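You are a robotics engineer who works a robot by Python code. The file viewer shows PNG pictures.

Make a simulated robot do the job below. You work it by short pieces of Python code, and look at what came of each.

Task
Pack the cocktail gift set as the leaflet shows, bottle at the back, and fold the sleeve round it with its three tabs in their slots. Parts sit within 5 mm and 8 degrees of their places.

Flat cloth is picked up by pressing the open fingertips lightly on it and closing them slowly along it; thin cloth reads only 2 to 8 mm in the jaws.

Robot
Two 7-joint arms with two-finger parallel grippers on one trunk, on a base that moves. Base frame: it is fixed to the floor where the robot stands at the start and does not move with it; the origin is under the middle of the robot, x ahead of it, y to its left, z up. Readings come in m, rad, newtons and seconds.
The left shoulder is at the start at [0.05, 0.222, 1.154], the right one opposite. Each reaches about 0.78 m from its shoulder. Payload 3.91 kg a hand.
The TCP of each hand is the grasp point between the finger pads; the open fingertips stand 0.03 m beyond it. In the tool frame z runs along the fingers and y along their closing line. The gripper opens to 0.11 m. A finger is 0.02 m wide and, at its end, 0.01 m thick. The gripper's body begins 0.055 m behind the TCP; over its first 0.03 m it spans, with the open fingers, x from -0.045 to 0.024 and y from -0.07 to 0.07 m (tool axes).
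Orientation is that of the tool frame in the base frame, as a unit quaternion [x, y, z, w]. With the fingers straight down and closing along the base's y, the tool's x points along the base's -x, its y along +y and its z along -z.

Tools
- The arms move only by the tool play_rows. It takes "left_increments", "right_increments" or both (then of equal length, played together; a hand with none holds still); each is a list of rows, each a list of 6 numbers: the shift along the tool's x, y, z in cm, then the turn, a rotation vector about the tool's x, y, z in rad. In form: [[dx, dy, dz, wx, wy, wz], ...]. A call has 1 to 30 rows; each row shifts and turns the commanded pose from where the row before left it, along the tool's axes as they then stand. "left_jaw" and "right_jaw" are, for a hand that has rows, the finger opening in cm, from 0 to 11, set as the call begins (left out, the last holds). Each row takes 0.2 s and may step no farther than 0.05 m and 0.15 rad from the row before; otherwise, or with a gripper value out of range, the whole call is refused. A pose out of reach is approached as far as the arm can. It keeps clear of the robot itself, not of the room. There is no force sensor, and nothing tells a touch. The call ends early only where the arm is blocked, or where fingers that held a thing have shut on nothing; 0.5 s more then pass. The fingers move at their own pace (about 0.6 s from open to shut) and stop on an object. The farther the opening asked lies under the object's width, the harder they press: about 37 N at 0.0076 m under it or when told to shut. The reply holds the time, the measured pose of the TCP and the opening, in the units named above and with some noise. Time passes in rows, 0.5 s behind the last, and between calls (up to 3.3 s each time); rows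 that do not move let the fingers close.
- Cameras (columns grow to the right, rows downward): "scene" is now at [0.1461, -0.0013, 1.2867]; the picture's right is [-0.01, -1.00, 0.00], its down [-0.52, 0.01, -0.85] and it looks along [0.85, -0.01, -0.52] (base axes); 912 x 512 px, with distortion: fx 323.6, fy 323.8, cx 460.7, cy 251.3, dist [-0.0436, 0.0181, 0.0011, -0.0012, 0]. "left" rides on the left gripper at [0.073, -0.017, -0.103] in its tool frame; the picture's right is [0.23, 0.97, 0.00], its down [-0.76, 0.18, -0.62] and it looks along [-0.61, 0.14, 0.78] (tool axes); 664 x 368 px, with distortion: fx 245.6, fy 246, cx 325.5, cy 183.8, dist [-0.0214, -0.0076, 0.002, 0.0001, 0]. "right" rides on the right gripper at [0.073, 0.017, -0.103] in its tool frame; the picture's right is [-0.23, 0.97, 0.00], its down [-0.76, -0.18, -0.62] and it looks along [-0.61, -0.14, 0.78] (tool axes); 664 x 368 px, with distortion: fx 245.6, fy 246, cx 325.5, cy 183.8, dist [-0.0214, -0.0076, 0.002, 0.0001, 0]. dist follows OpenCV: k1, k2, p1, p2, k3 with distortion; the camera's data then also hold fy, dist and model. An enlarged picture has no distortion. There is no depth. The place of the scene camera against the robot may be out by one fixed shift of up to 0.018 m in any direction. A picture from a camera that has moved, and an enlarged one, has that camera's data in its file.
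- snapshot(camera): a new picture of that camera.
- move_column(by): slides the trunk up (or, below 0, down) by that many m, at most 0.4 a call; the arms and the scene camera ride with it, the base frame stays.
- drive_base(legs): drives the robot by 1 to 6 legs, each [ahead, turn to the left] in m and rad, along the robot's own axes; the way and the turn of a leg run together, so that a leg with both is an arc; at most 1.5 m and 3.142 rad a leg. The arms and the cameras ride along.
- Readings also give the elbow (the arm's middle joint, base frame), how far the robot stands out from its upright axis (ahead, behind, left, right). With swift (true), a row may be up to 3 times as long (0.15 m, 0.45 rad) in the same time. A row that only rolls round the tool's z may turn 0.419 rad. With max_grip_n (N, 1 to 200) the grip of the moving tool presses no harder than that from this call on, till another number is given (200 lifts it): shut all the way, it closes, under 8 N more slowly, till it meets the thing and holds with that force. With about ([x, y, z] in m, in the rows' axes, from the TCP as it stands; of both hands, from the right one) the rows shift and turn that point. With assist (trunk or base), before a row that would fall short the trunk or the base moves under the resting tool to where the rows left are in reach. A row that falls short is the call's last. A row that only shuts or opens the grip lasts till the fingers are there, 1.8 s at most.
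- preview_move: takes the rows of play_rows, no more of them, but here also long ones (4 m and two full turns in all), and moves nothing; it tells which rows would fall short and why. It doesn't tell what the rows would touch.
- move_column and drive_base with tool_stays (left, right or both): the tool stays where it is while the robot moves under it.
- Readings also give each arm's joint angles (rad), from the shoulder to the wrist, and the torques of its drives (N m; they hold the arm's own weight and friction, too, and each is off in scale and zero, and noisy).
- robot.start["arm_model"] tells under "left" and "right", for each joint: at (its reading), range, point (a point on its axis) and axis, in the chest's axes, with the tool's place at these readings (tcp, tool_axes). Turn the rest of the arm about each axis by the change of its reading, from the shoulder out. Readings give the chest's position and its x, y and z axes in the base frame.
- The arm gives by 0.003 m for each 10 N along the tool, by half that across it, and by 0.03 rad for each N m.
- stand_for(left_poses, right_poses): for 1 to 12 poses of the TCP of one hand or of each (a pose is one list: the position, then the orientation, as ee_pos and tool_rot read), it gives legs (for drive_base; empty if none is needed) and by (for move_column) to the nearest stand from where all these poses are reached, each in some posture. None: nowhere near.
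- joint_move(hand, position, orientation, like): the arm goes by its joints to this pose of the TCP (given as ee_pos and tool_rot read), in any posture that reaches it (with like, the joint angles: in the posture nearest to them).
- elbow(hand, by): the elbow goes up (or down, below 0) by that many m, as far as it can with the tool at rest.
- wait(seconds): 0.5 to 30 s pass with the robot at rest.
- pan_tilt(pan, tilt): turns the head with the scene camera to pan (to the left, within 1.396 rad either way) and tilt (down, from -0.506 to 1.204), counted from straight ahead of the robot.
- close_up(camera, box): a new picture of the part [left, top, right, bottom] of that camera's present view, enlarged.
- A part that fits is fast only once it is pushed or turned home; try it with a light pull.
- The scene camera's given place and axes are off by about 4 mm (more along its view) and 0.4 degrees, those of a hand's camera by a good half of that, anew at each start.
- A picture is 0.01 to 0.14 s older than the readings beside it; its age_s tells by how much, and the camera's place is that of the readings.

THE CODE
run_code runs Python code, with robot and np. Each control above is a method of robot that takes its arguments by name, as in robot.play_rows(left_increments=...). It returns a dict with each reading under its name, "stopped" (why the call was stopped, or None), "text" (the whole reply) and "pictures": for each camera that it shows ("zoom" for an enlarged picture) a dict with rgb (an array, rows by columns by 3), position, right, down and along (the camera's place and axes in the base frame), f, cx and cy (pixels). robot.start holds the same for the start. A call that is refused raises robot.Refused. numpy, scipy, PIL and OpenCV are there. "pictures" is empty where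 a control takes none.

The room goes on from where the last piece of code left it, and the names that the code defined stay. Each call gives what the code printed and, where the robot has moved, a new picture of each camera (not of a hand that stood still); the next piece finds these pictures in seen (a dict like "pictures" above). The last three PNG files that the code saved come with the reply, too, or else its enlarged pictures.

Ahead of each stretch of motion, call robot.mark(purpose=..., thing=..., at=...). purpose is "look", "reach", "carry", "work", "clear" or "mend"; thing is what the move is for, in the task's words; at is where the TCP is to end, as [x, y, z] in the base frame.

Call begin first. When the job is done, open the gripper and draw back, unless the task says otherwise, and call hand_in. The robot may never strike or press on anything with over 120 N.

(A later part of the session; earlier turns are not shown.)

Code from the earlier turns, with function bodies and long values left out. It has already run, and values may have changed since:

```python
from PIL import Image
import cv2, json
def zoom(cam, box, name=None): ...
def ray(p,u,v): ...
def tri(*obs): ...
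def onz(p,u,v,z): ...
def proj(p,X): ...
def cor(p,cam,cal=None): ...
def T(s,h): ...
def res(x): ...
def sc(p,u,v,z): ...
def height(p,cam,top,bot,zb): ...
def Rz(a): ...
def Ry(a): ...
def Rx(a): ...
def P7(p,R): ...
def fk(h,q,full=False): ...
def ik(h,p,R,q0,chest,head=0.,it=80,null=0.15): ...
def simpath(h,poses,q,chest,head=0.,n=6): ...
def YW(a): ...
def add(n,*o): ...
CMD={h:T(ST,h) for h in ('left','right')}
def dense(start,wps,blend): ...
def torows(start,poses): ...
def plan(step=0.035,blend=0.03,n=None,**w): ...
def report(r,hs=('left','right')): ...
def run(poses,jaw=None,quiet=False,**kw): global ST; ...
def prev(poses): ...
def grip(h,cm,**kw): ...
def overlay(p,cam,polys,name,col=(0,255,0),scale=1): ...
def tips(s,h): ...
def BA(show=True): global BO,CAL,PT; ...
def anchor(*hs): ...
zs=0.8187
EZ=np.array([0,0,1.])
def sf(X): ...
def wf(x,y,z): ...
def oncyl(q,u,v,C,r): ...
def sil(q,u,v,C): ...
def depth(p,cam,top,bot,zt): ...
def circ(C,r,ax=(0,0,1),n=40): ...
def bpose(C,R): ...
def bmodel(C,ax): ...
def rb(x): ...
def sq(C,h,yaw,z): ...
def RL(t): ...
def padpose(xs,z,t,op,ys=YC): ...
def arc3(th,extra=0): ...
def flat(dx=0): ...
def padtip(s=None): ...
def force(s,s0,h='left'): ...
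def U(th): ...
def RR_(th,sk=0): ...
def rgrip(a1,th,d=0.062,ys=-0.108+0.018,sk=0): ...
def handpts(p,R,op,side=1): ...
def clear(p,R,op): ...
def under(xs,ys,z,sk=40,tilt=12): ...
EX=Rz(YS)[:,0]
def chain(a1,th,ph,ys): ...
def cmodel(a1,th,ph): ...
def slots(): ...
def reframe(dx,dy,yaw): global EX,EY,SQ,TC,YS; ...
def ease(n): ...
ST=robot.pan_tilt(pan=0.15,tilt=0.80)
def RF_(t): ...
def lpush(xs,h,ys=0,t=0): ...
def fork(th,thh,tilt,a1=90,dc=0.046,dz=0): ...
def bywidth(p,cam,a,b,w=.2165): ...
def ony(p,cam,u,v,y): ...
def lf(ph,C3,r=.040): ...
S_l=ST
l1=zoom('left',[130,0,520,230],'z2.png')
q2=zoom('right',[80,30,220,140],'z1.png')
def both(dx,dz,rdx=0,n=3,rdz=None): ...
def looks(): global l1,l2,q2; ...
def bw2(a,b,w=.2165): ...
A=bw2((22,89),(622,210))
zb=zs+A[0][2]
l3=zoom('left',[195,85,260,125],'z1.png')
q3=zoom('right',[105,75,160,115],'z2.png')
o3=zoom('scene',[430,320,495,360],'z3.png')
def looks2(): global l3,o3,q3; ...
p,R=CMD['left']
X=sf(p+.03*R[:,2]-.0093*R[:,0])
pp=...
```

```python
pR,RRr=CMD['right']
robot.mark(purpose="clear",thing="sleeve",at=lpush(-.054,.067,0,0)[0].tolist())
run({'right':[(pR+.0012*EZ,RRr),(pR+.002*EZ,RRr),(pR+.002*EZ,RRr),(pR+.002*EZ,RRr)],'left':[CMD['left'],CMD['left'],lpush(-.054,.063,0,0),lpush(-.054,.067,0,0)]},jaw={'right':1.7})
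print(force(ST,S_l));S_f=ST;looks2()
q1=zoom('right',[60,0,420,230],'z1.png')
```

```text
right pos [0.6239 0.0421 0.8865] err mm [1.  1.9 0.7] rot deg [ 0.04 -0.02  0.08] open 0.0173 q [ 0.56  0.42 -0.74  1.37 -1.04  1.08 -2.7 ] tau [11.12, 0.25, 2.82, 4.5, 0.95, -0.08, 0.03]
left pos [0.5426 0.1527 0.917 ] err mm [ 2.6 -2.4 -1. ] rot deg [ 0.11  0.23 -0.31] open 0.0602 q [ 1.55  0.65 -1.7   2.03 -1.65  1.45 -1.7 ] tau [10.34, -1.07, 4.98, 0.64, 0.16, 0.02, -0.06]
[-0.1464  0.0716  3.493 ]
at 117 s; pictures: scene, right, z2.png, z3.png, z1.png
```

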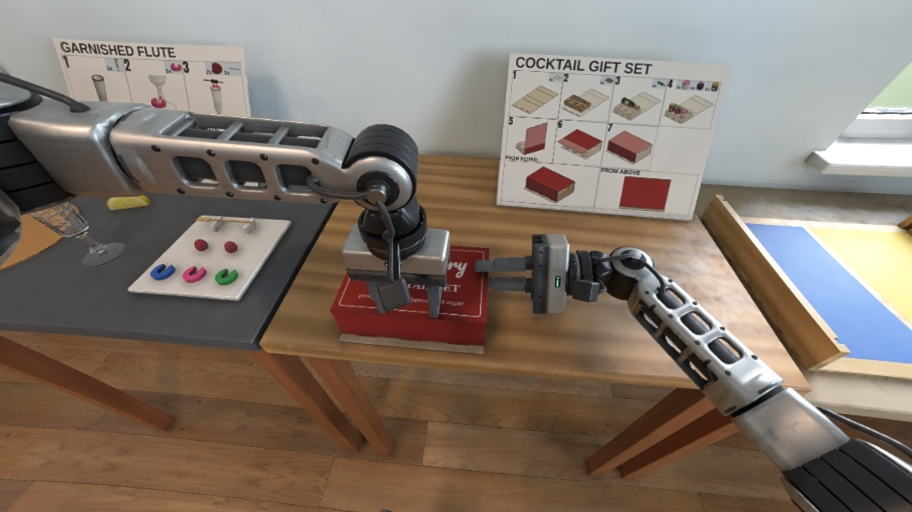

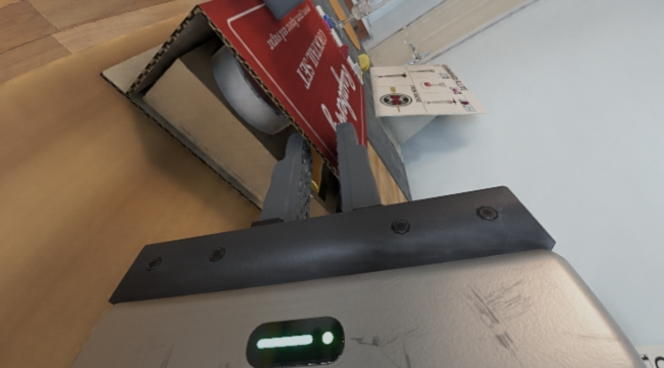

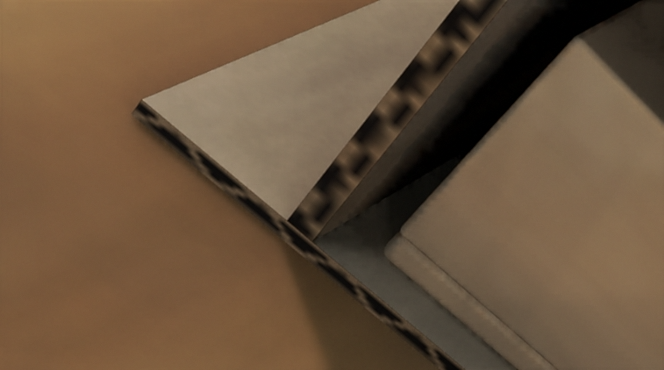

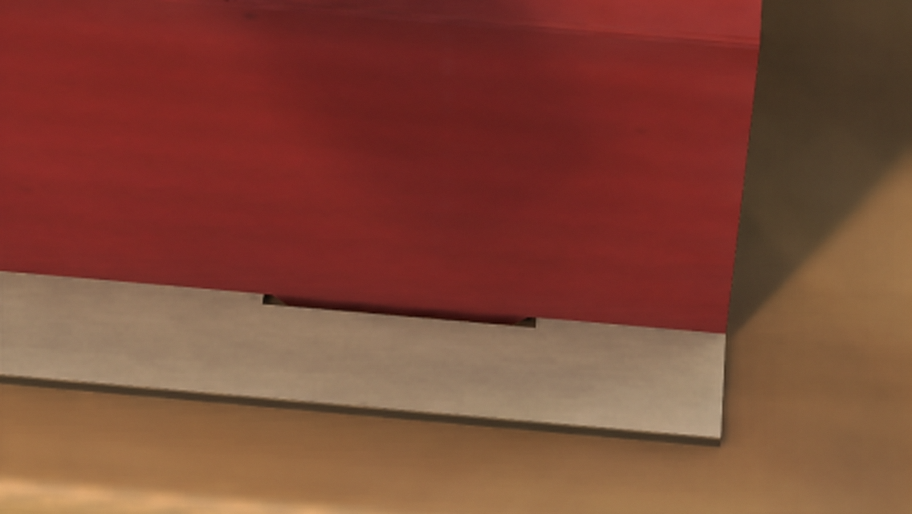

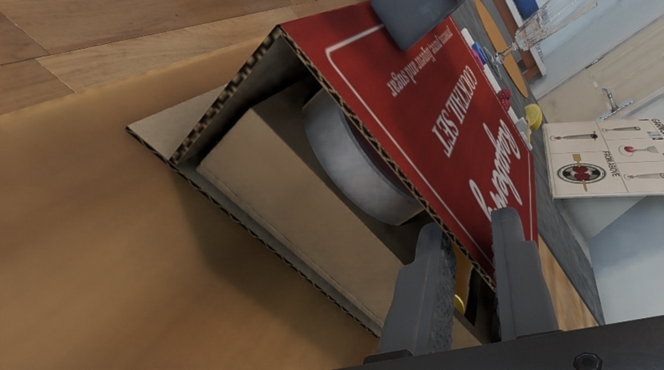

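```python
pR,RRr=CMD['right'];pL,RL_=CMD['left']
robot.mark(purpose="work",thing="sleeve tabs",at=(pR+.0058*EZ).tolist())
run({'right':[(pR+d*EZ,RRr) for d in(.0025,.0045,.0058)],'left':[(pL+d*EZ,RL_) for d in(.002,.003,.003)]})
print(force(ST,S_f,'right'),1000*(np.array(ST['right_ee_pos'])-S_f['right_ee_pos']));looks2()
q1=zoom('right',[60,0,420,230],'z1.png')
```

```text
right pos [0.6217 0.0409 0.8921] err mm [-1.2  0.7  0.5] rot deg [-0.08 -0.01  0.27] open 0.0176 q [ 0.57  0.43 -0.74  1.38 -1.04  1.07 -2.68] tau [10.61, 0.22, 2.82, 4.52, 1.03, -0.05, 0.05]
left pos [0.5419 0.1539 0.9204] err mm [ 1.9 -1.2 -0.6] rot deg [ 0.11  0.23 -0.08] open 0.0602 q [ 1.55  0.65 -1.69  2.03 -1.64  1.46 -1.7 ] tau [10.46, -0.55, 4.96, 0.66, 0.23, 0.01, -0.09]
[-0.5386 -0.1356 -0.259 ] [-2.2 -1.2  5.6]
at 118 s; pictures: scene, right, left, z2.png, z3.png, z1.png
```

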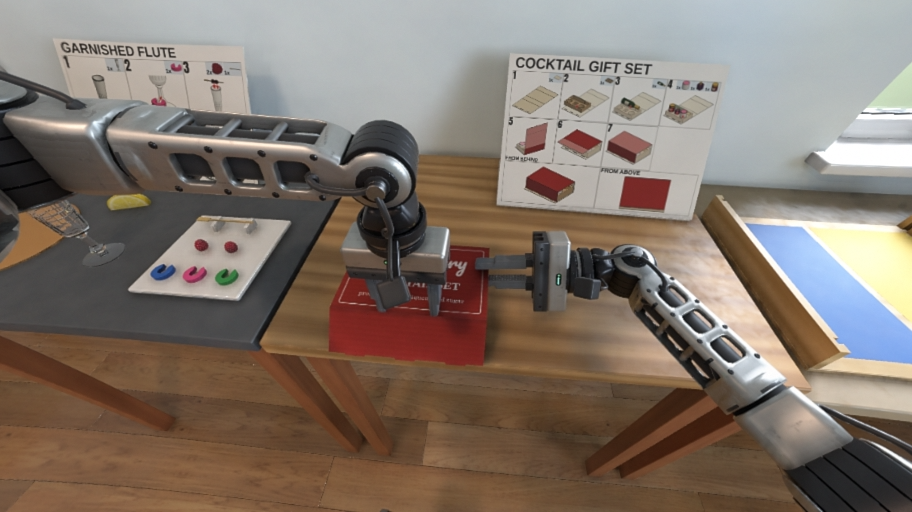

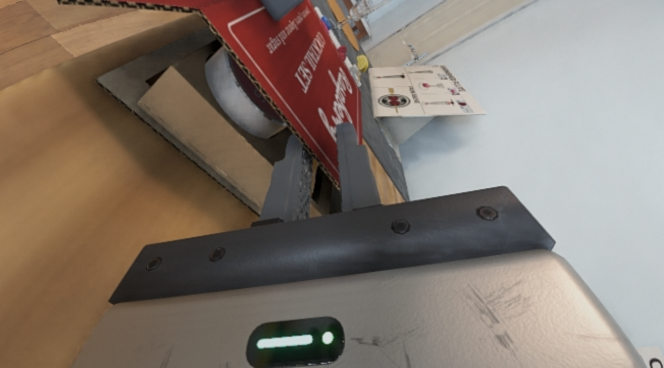

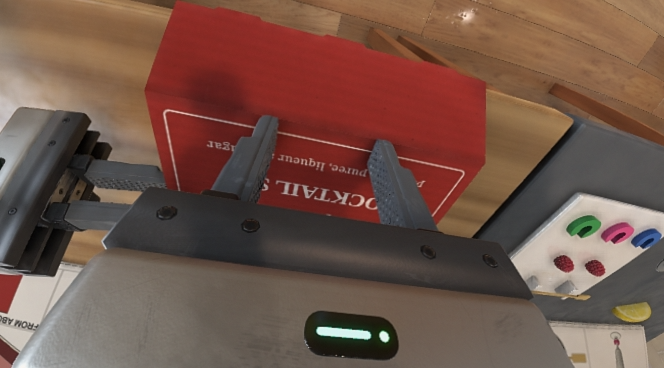

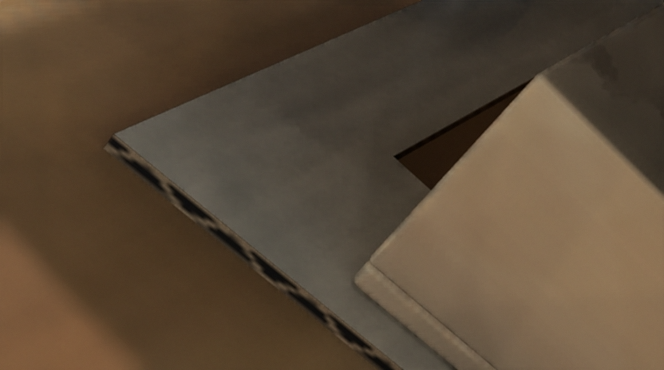

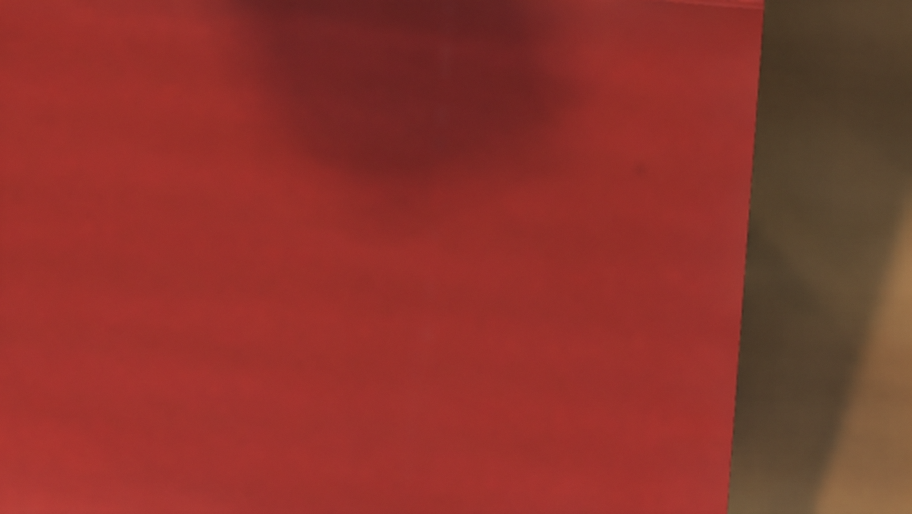

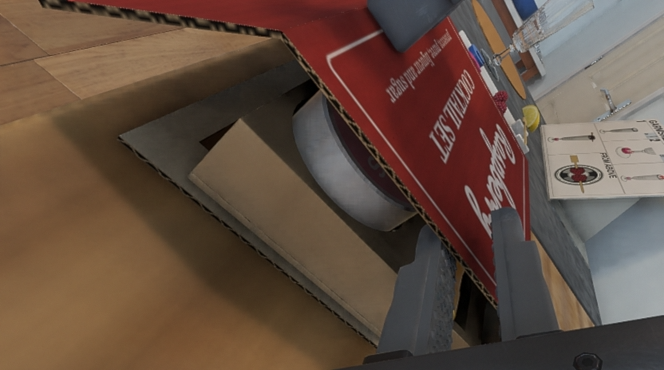

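```python
M=np.array([ony(q1,'right',u,v,-.1055) for u,v in((119,135),(189,173),(283,33),(60,0),(495,293))]);print(M)
d=M[3]-M[2];print('phi',np.degrees(np.arctan2(d[2],d[0]))%360,'crease3 behind lip',M[2,0]-M[0,0])
pR,RRr=CMD['right']
C3=np.array([-.0705,.0715])
pl_=plan(left=[lpush(-.060,.084,0,0),lpush(-.090,.080,0,1),lf(205,C3)],blend=.008,step=.02)['left']
pl_+=[lf(205+(265-205)*s,C3) for s in ease(7)]
pp={'left':pl_,'right':[(pR-EZ*.0044*min(1,(i+1)/3),RRr) for i in range(len(pl_))]}
print(len(pl_),pl_[-1][0])
robot.mark(purpose="mend",thing="sleeve tabs",at=pl_[-1][0].tolist())
k=len(pl_)-7
run({h:v[:k] for h,v in pp.items()},jaw={'right':0},max_grip_n=10)
if ST['right_opening']<0.013:
    run({h:v[k:] for h,v in pp.items()});print(force(ST,S_l))
looks()
```

```text
[[-0.0855 -0.1055  0.0033]
 [-0.0661 -0.1055  0.0104]
 [-0.0709 -0.1055  0.0716]
 [-0.1084 -0.1055  0.0287]
 [ 0.0313 -0.1055  0.0701]]
phi 228.86137235580676 crease3 behind lip 0.014527345598190411
13 [0.5121 0.1534 0.8796]
left pos [0.487  0.1505 0.9062] err mm [ 1.1 -1.2  0.1] rot deg [ 0.16  0.14 -0.07] open 0.0602 q [ 1.53  0.67 -1.75  2.24 -1.76  1.44 -1.48] tau [9.35, -0.54, 4.48, 1.32, 0.24, 0.05, -0.05]
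right pos [0.6227 0.0404 0.8905] err mm [-0.2  0.2  3.3] rot deg [ 0.82 -0.72  0.23] open 0.0099 q [ 0.56  0.42 -0.74  1.37 -1.04  1.08 -2.71] tau [8.38, 0.62, 1.42, 2.55, -0.05, 0.01, 0.2]
left pos [0.5127 0.1515 0.8785] err mm [ 0.6 -1.9 -1.1] rot deg [-0.24  0.08  0.15] open 0.0602 q [ 1.48  0.65 -1.84  2.26 -2.08  1.41 -1.39] tau [9.84, -1.05, 4.91, 0.31, -0.44, 0.08, -0.03]
right pos [0.6236 0.0404 0.89  ] err mm [0.7 0.2 2.8] rot deg [ 0.68 -0.64  0.33] open 0.0102 q [ 0.56  0.42 -0.74  1.36 -1.04  1.08 -2.72] tau [8.93, 0.51, 1.21, 3.09, 0.16, 0.36, 0.31]
[ 1.3841 -0.497   1.2182]
at 121 s; pictures: scene, right, left, z1.png, z2.png, z3.png
```

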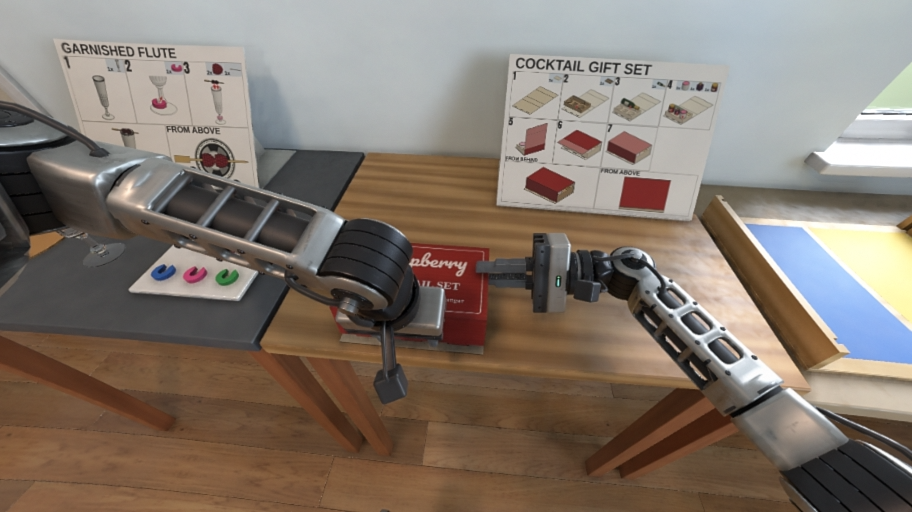

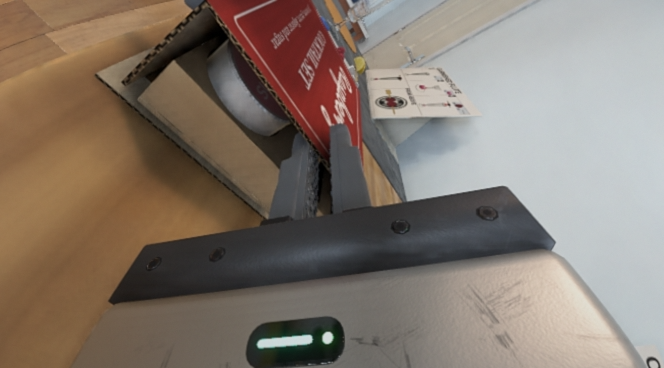

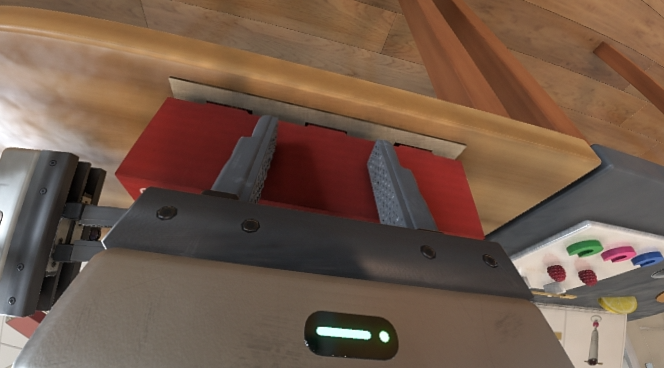

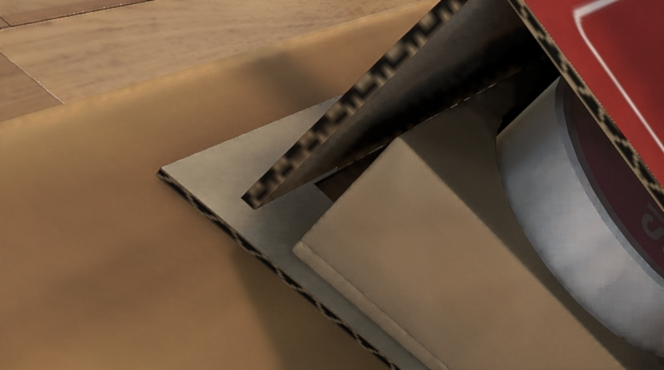

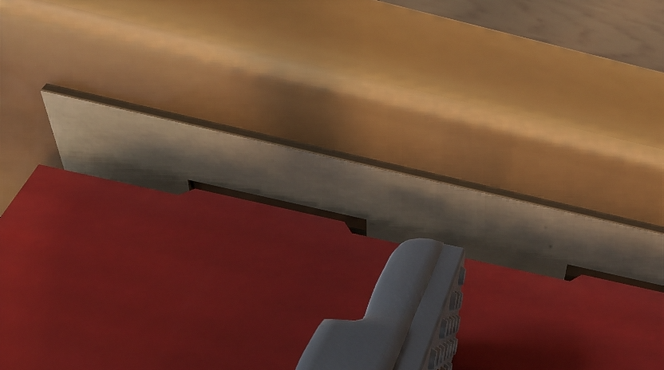

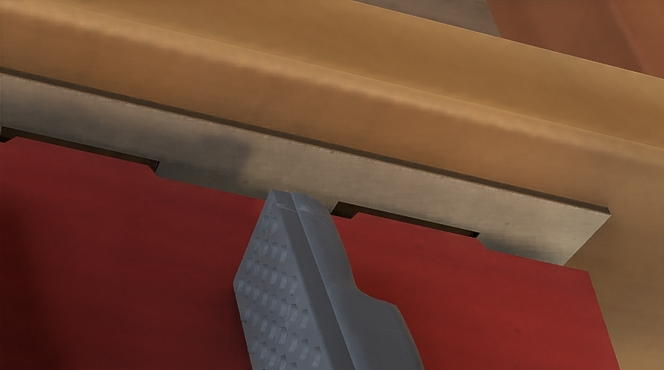

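```python
M=np.array([ony(q2,'right',u,v,-.1055) for u,v in((162,167),(241,197),(254,208),(442,0))]);print(M-M[0])
A=bw2((41,91),(611,215));Bq=bw2((39,164),(588,272));print(np.array(Bq)-np.array(A))
```

```text
[[0.     0.     0.    ]
 [0.0099 0.     0.0065]
 [0.0121 0.     0.0066]
 [0.0128 0.     0.0603]]
[[ 0.0097 -0.      0.0069]
 [ 0.01   -0.      0.0069]]
at 121 s; pictures: none, as the robot has not moved
```

```python
pp=both(.0015,-.005,0,n=4,rdz=-.009)
pL=CMD['left'][0]
pp['left']=[(pL+a*.0015*EX-b*.005*EZ,CMD['left'][1]) for a,b in((.5,.2),(.9,.45),(1,.75),(1,1))]
robot.mark(purpose="work",thing="sleeve tabs",at=pp['left'][-1][0].tolist())
run(pp);print(force(ST,S_l));looks2()
```

```text
left pos [0.5132 0.1532 0.8757] err mm [-0.4 -0.3  1.1] rot deg [-0.24  0.08  0.15] open 0.0602 q [ 1.47  0.65 -1.84  2.25 -2.09  1.4  -1.4 ] tau [9.58, -0.6, 4.65, 0.53, -0.56, 0.06, -0.02]
right pos [0.6232 0.0416 0.8873] err mm [0.4 1.4 3.9] rot deg [ 0.61 -0.55  0.14] open 0.0095 q [ 0.55  0.42 -0.73  1.37 -1.05  1.08 -2.77] tau [8.4, 1.46, 0.51, 3.09, -0.07, 0.37, 0.2]
[0.8847 0.3487 1.1497]
at 122 s; pictures: scene, right, left, z1.png, z2.png, z3.png
```

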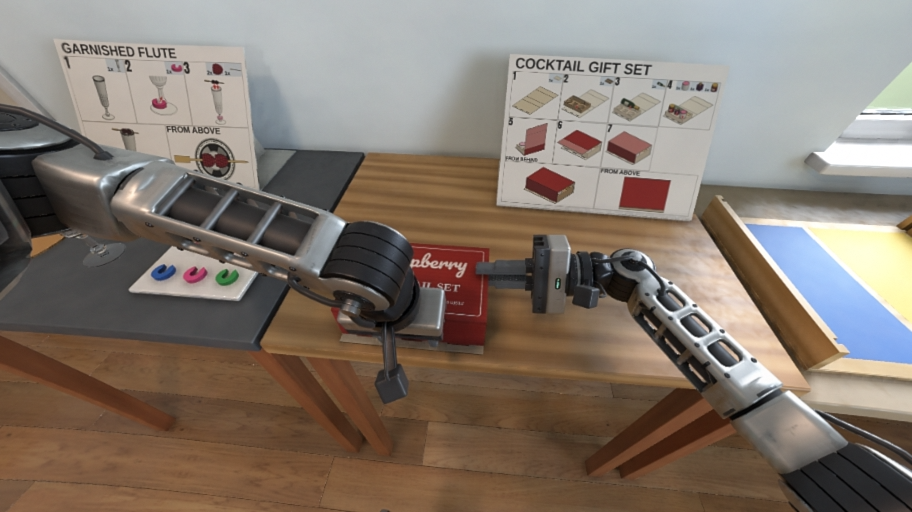

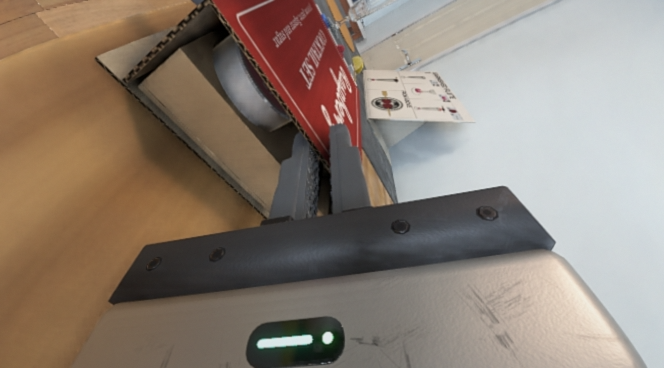

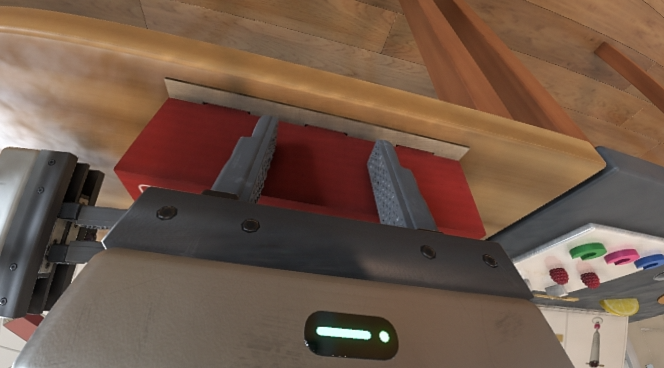

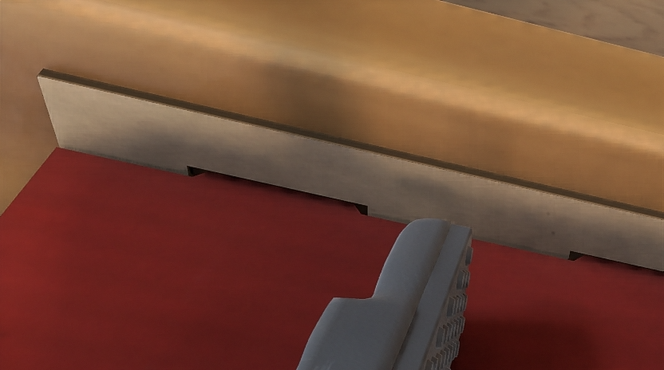

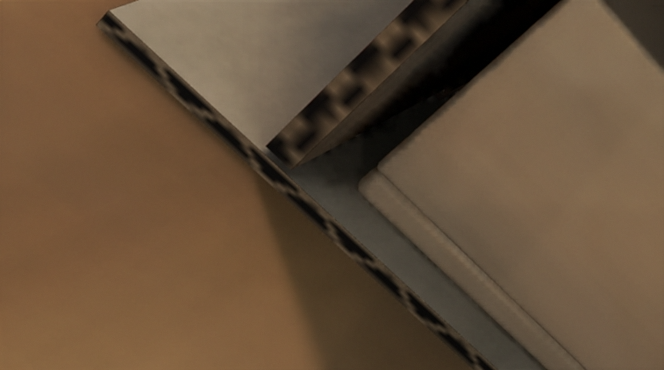

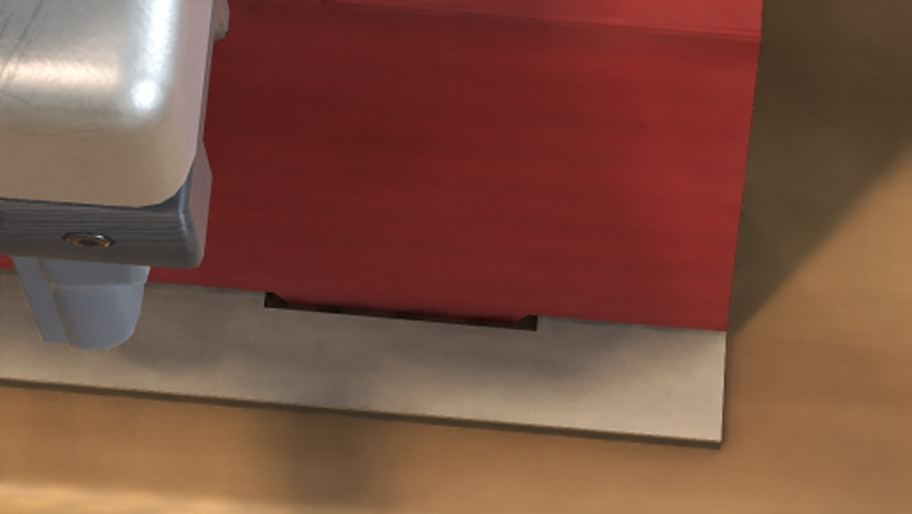

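```python
pR,RRr=CMD['right']
pl_=[CMD['left']]+plan(left=[lpush(-.083,.035,0,12),lpush(-.083,.080,0,3),lpush(-.057,.080,0,0),lpush(-.057,.067,0,0)],blend=.007,step=.02)['left']
pl_+=[lpush(-.057,h,0,0) for h in(.0625,.058,.0545,.0545,.0545)]
pp={'left':pl_,'right':[(pR-.001*EZ,RRr)]*len(pl_)}
robot.mark(purpose="work",thing="sleeve tabs",at=pl_[-1][0].tolist())
run(pp);print(force(ST,S_l));S_p=ST
def looks3():
    global l3,q3,o3
    l3=zoom('scene',[325,290,500,365],'z1.png');q3=zoom('right',[85,45,175,110],'z2.png');o3=zoom('scene',[430,320,495,360],'z3.png')
looks3()
```

```text
left pos [0.5377 0.1543 0.9158] err mm [ 0.7 -0.6 10.3] rot deg [ 0.01 -0.34  0.15] open 0.0598 q [ 1.56  0.65 -1.73  2.04 -1.65  1.43 -1.68] tau [3.33, -1.7, -0.84, -0.3, -0.15, -1.05, -0.1]
right pos [0.6228 0.0416 0.8869] err mm [-0.   1.4  4.5] rot deg [ 0.69 -0.8   0.06] open 0.0095 q [ 0.55  0.41 -0.73  1.36 -1.05  1.08 -2.78] tau [7.73, 1.25, 0.5, 2.5, -0.32, 0.22, 0.26]
[  2.5312  -3.2851 -20.8963]
at 125 s; pictures: scene, left, z1.png, z2.png, z3.png
```

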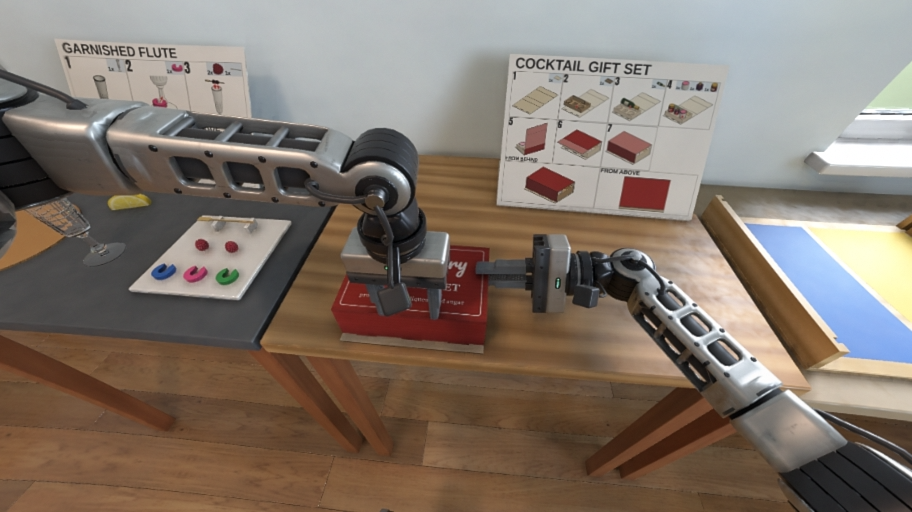

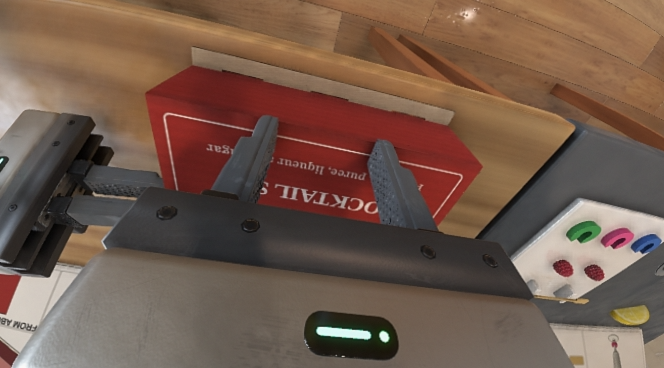

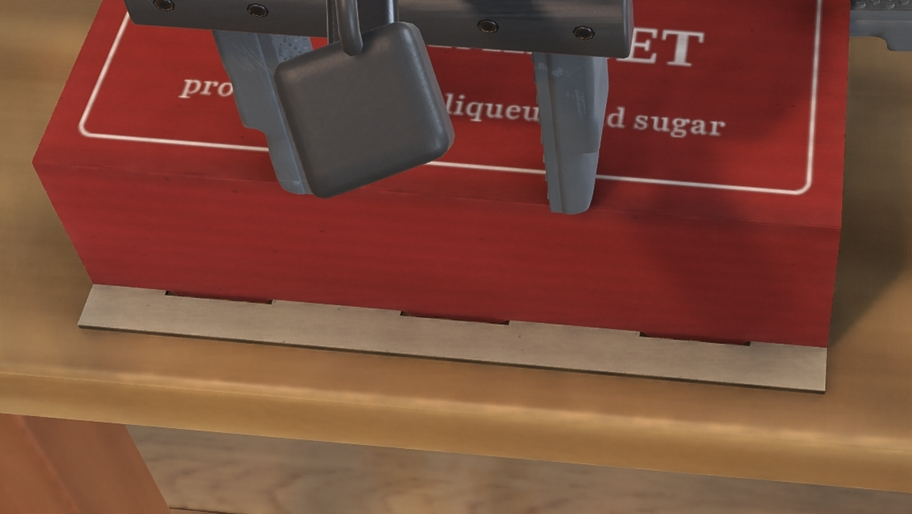

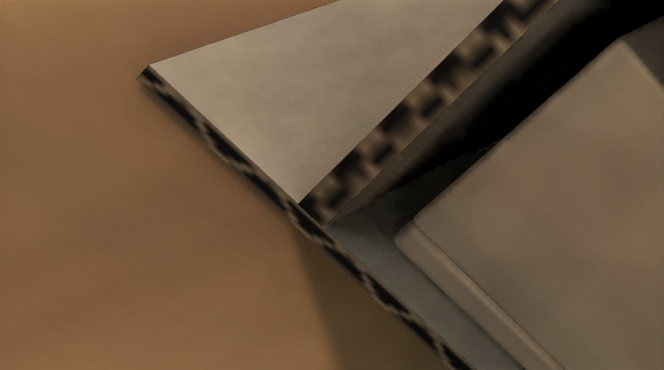

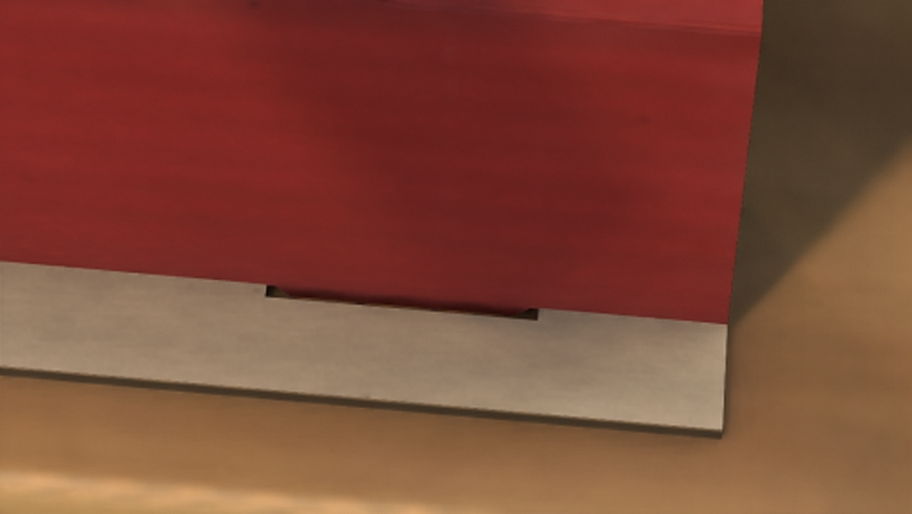

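```python
pR,RRr=CMD['right']
robot.mark(purpose="clear",thing="sleeve",at=lpush(-.057,.0668,0,0)[0].tolist())
run({'right':[(pR+d*EZ,RRr) for d in(.002,.0036,.0036,.0036,.0036)],'left':[lpush(-.057,h,0,0) for h in(.0545,.056,.060,.064,.0668)]},jaw={'right':1.55})
print(force(ST,S_l));S_f=ST;looks3();ref=dict(l3=l3,q3=q3,o3=o3)
```

```text
right pos [0.6228 0.0416 0.8869] err mm [-0.   1.4  0.9] rot deg [0.1  0.02 0.1 ] open 0.016 q [ 0.56  0.42 -0.74  1.38 -1.06  1.07 -2.75] tau [10.81, 0.17, 2.9, 4.24, 0.96, -0.06, -0.02]
left pos [0.5378 0.1535 0.9179] err mm [ 0.8 -1.4  0.1] rot deg [ 0.    0.   -0.08] open 0.06 q [ 1.57  0.66 -1.72  2.05 -1.64  1.44 -1.68] tau [10.45, -0.48, 5.03, 0.74, 0.17, -0.05, -0.1]
[-0.3726  1.1134  4.299 ]
at 126 s; pictures: scene, right, z1.png, z2.png, z3.png
```

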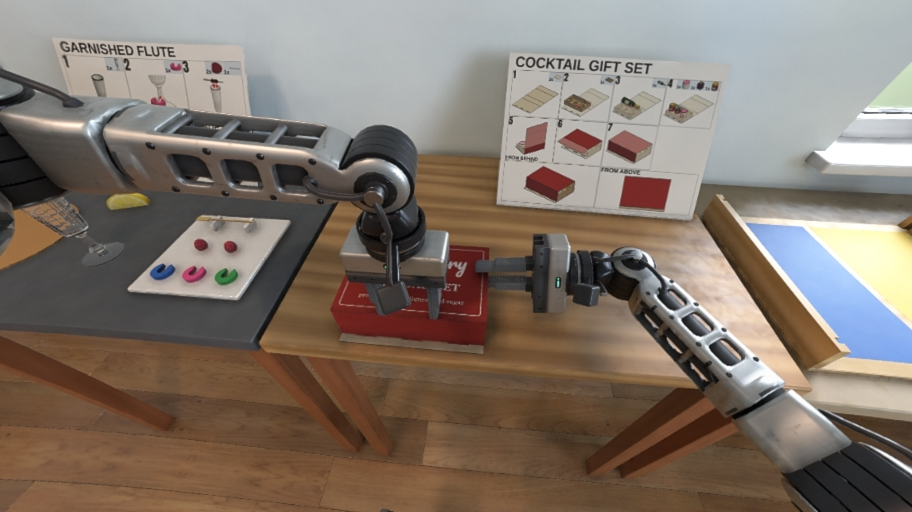

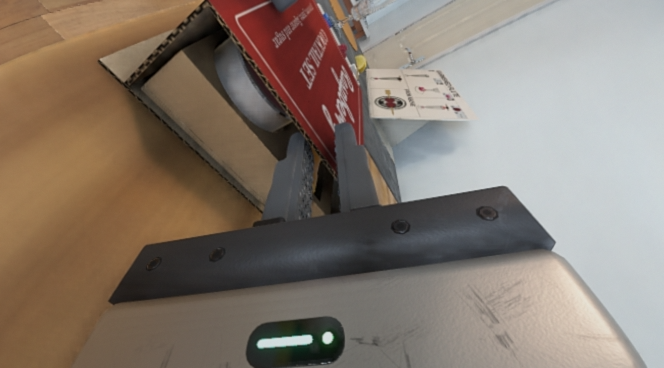

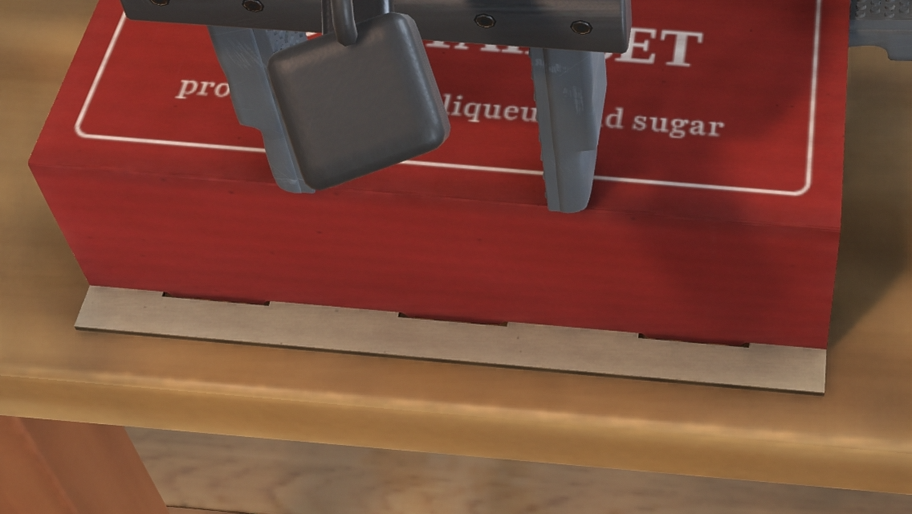

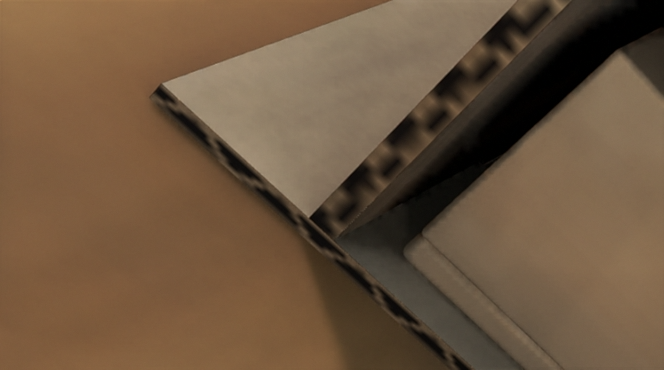

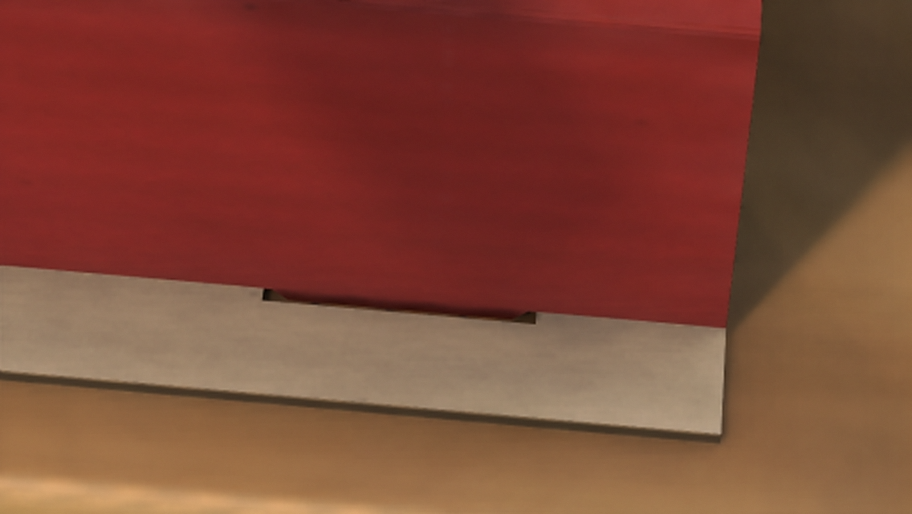

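```python
e0=zoom('scene',[465,245,535,300]);b0=zoom('scene',[440,315,510,370])
pR,RRr=CMD['right']
robot.mark(purpose="work",thing="sleeve tabs",at=(pR+.0038*EZ).tolist())
run({'right':[(pR+d*EZ,RRr) for d in(.0018,.0029,.0034,.0038)]})
print(force(ST,S_f,'right'),1000*(np.array(ST['right_ee_pos'])-S_f['right_ee_pos']))
def shift(a,b,box):
    x0,y0,x1,y1=box;g=lambda p:cv2.GaussianBlur(cv2.cvtColor(p['rgb'],cv2.COLOR_RGB2GRAY).astype(np.float32),(0,0),1.5)
    m=14;R_=cv2.matchTemplate(g(b)[y0-m:y1+m,x0-m:x1+m],g(a)[y0:y1,x0:x1],cv2.TM_CCOEFF_NORMED)
    R_=cv2.resize(R_,None,fx=10,fy=10,interpolation=cv2.INTER_LANCZOS4);j,i=np.unravel_index(R_.argmax(),R_.shape);return round((i+.5)/10-.5-m,1),round((j+.5)/10-.5-m,1)
def pullcheck():
    e1=zoom('scene',[465,245,535,300]);b1=zoom('scene',[440,315,510,370])
    Image.fromarray(np.r_[np.c_['1,3,0',e0['rgb'][:,100:600],e1['rgb'][:,100:600]]]).save('z1.png')
    Image.fromarray(np.concatenate([b0['rgb'][:,150:650],b1['rgb'][:,150:650]],1)).save('z2.png')
    qa=zoom('right',[85,45,175,110]);qb=zoom('right',[270,105,360,175])
    Image.fromarray(np.concatenate([qa['rgb'],qb['rgb']],0)).save('z3.png');return e1,b1
e1,b1=pullcheck()
```

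```text
right pos [0.6233 0.0405 0.8907] err mm [0.5 0.3 0.9] rot deg [0.1  0.02 0.1 ] open 0.0161 q [ 0.56  0.42 -0.74  1.39 -1.06  1.07 -2.74] tau [11.28, 0.26, 3.03, 4.87, 1.08, -0.08, 0.05]
[-0.7582 -0.7827  1.3813] [ 0.5 -1.1  3.8]
at 127 s; pictures: scene, z1.png, z2.png, z3.png
```

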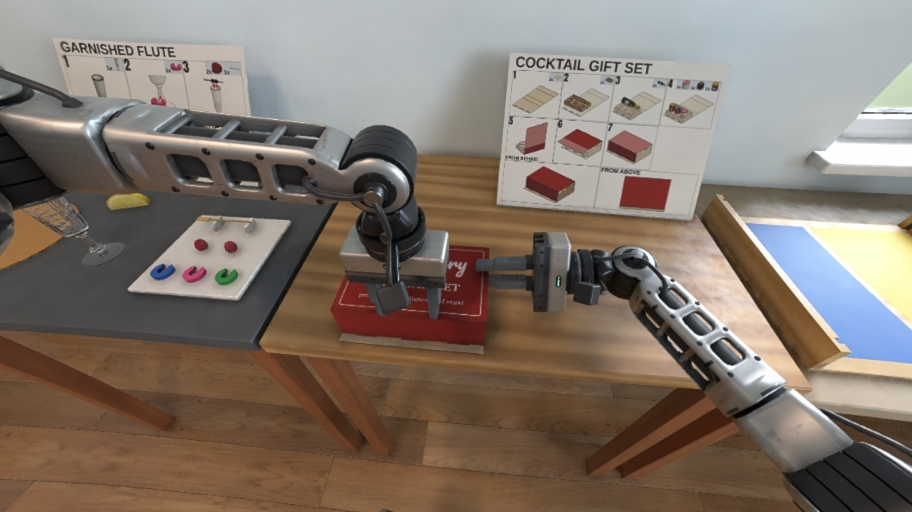

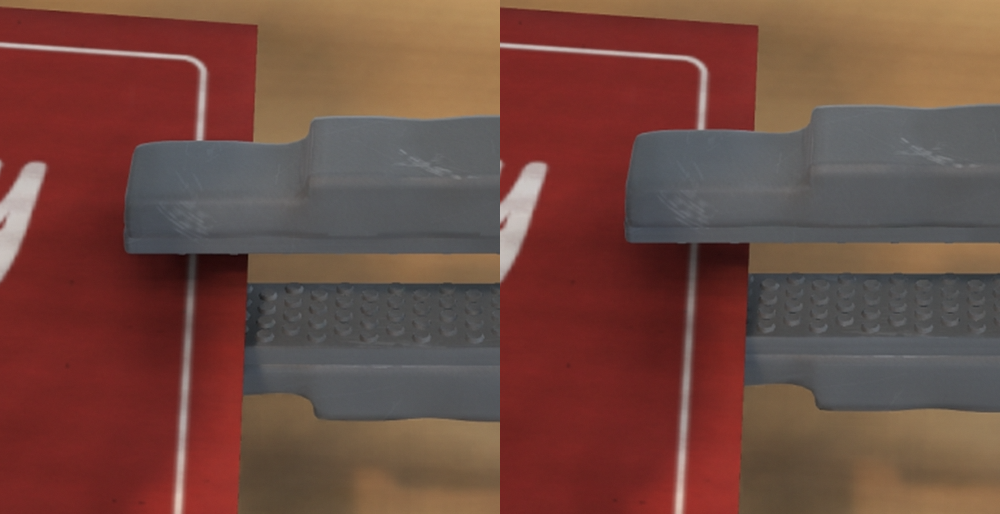

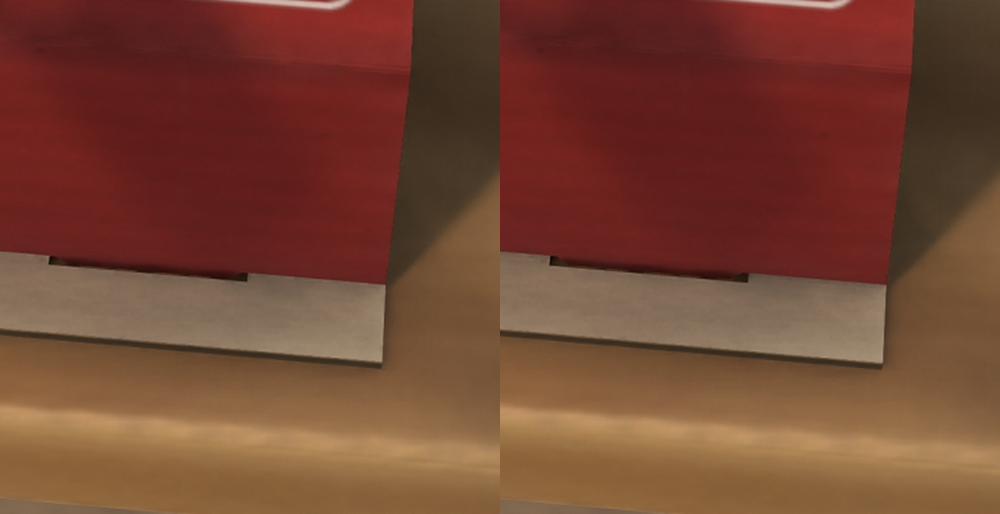

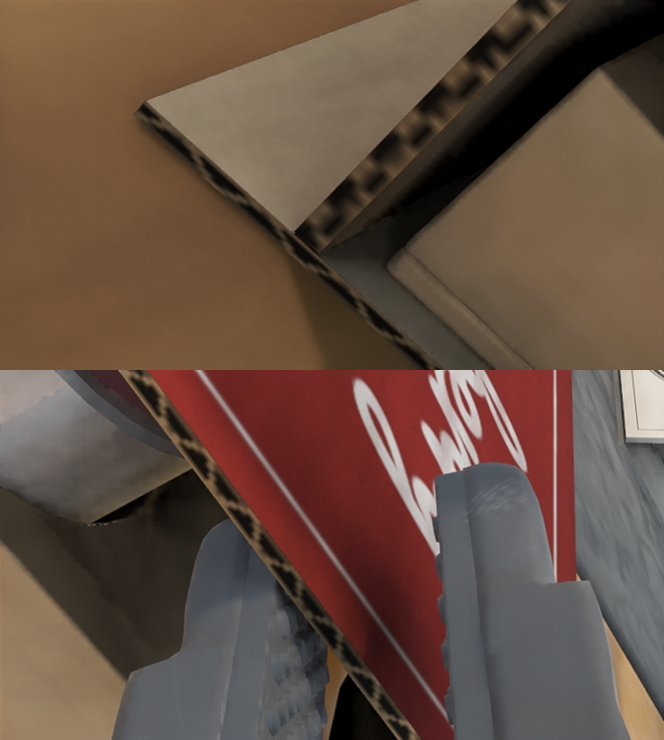

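```python
pR2,_=CMD['right']
run({'right':[(pR2+d*EZ,RRr) for d in(.0003,.0006)]})
print(force(ST,S_f,'right'),1000*(np.array(ST['right_ee_pos'])-S_f['right_ee_pos']))
e1,b1=pullcheck()
print('finger',shift(e0,e1,(380,370,460,430)),'rear corner',shift(e0,e1,(270,18,370,90)),'front top',shift(b0,b1,(440,15,575,90)),'lip',shift(b0,b1,(490,340,560,385)),'seam',shift(b0,b1,(470,265,560,300)))
```

```text
right pos [0.6226 0.0402 0.8914] err mm [-0.2 -0.   1. ] rot deg [-0.2   0.11  0.23] open 0.0158 q [ 0.56  0.42 -0.74  1.39 -1.06  1.07 -2.74] tau [11.55, -0.03, 3.17, 5.18, 1.28, -0.02, 0.05]
[-1.0227 -0.6352  2.2286] [-0.2 -1.4  4.5]
finger (np.float64(1.3), np.float64(-12.6)) rear corner (np.float64(0.7), np.float64(-0.8)) front top (np.float64(1.2), np.float64(-5.4)) lip (np.float64(0.4), np.float64(1.2)) seam (np.float64(0.7), np.float64(-0.8))
at 128 s; pictures: scene, z1.png, z2.png, z3.png
```

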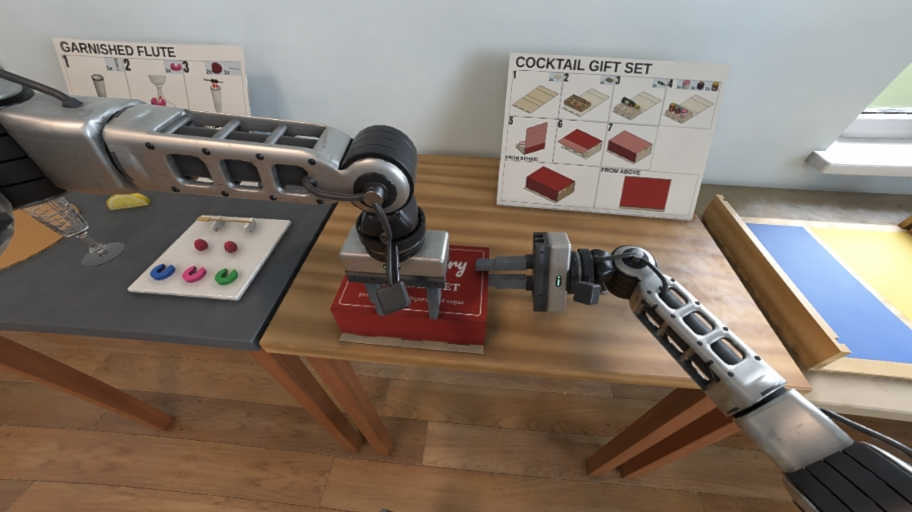

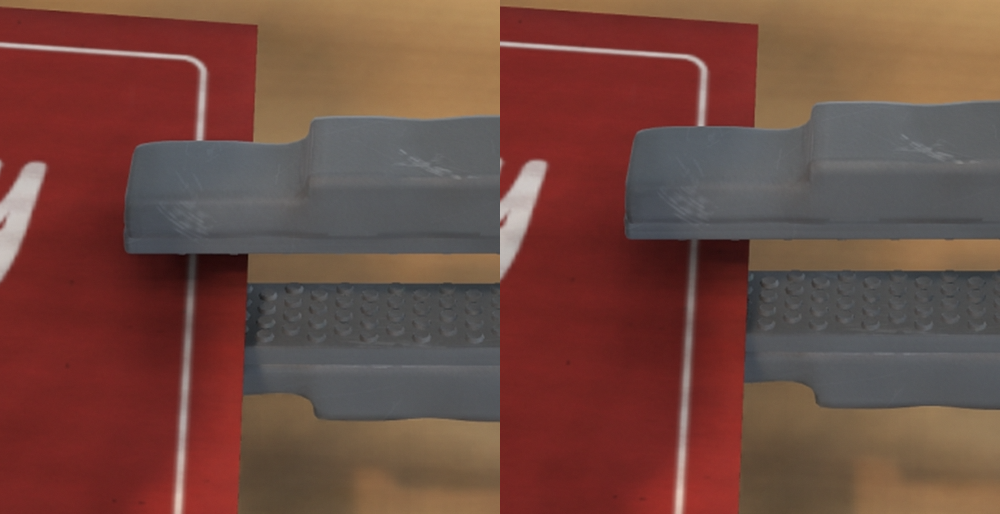

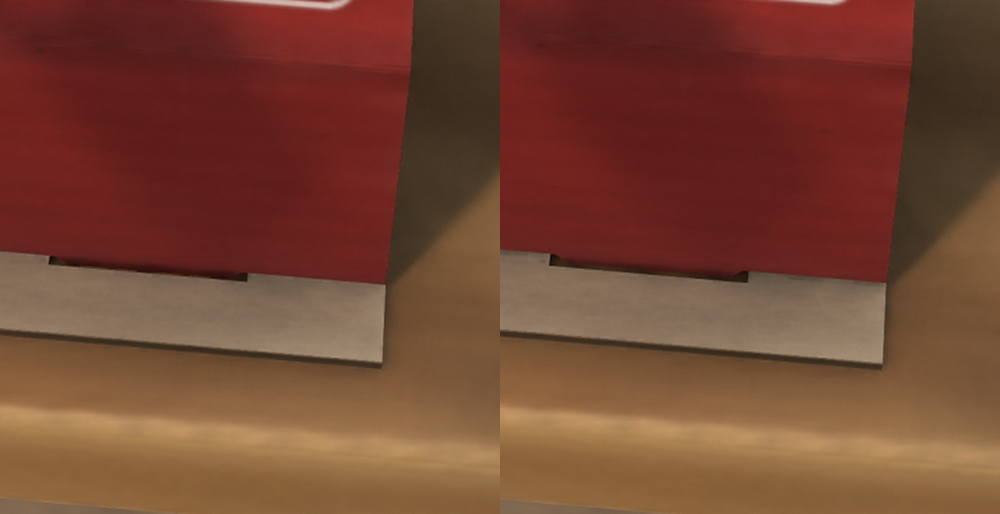

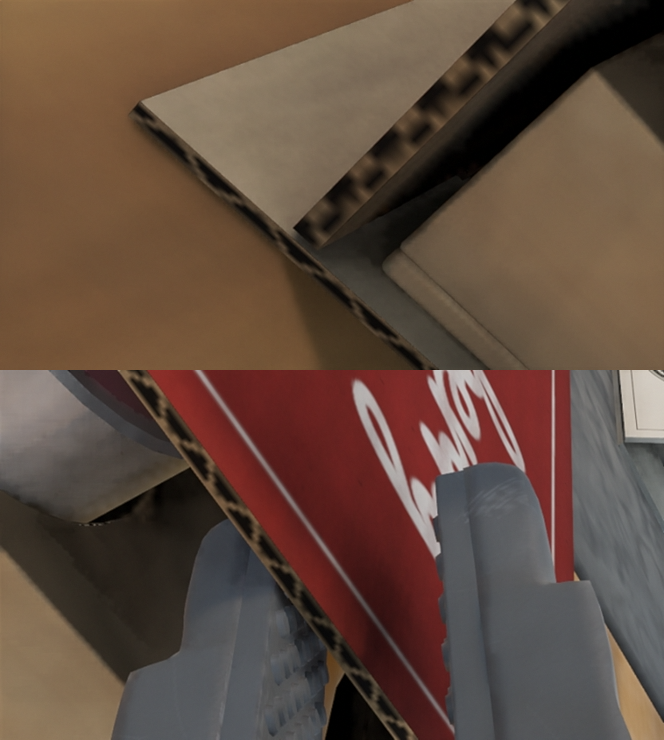

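```python
robot.mark(purpose="clear",thing="sleeve",at=pR.tolist())
run({'right':[(pR+d*EZ,RRr) for d in(.002,0)]})
print(force(ST,S_f,'right'),1000*(np.array(ST['right_ee_pos'])-S_f['right_ee_pos']))
e1,b1=pullcheck()
print('finger',shift(e0,e1,(380,370,460,430)),'rear corner',shift(e0,e1,(270,18,370,90)),'front top',shift(b0,b1,(440,15,575,90)),'lip',shift(b0,b1,(490,340,560,385)),'seam',shift(b0,b1,(470,265,560,300)))
```

```text
right pos [0.6228 0.0427 0.8873] err mm [-0.   2.5  1.3] rot deg [0.12 0.11 0.18] open 0.0159 q [ 0.56  0.42 -0.74  1.38 -1.06  1.07 -2.75] tau [10.1, -0.47, 2.55, 4.12, 0.88, -0.11, -0.03]
[ 0.1207  1.7868 -1.1606] [0.  1.1 0.4]
finger (np.float64(-3.9), np.float64(0.8)) rear corner (np.float64(0.8), np.float64(-0.9)) front top (np.float64(1.2), np.float64(-6.2)) lip (np.float64(0.6), np.float64(0.8)) seam (np.float64(0.8), np.float64(-1.2))
at 128 s; pictures: scene, right, z1.png, z2.png, z3.png
```

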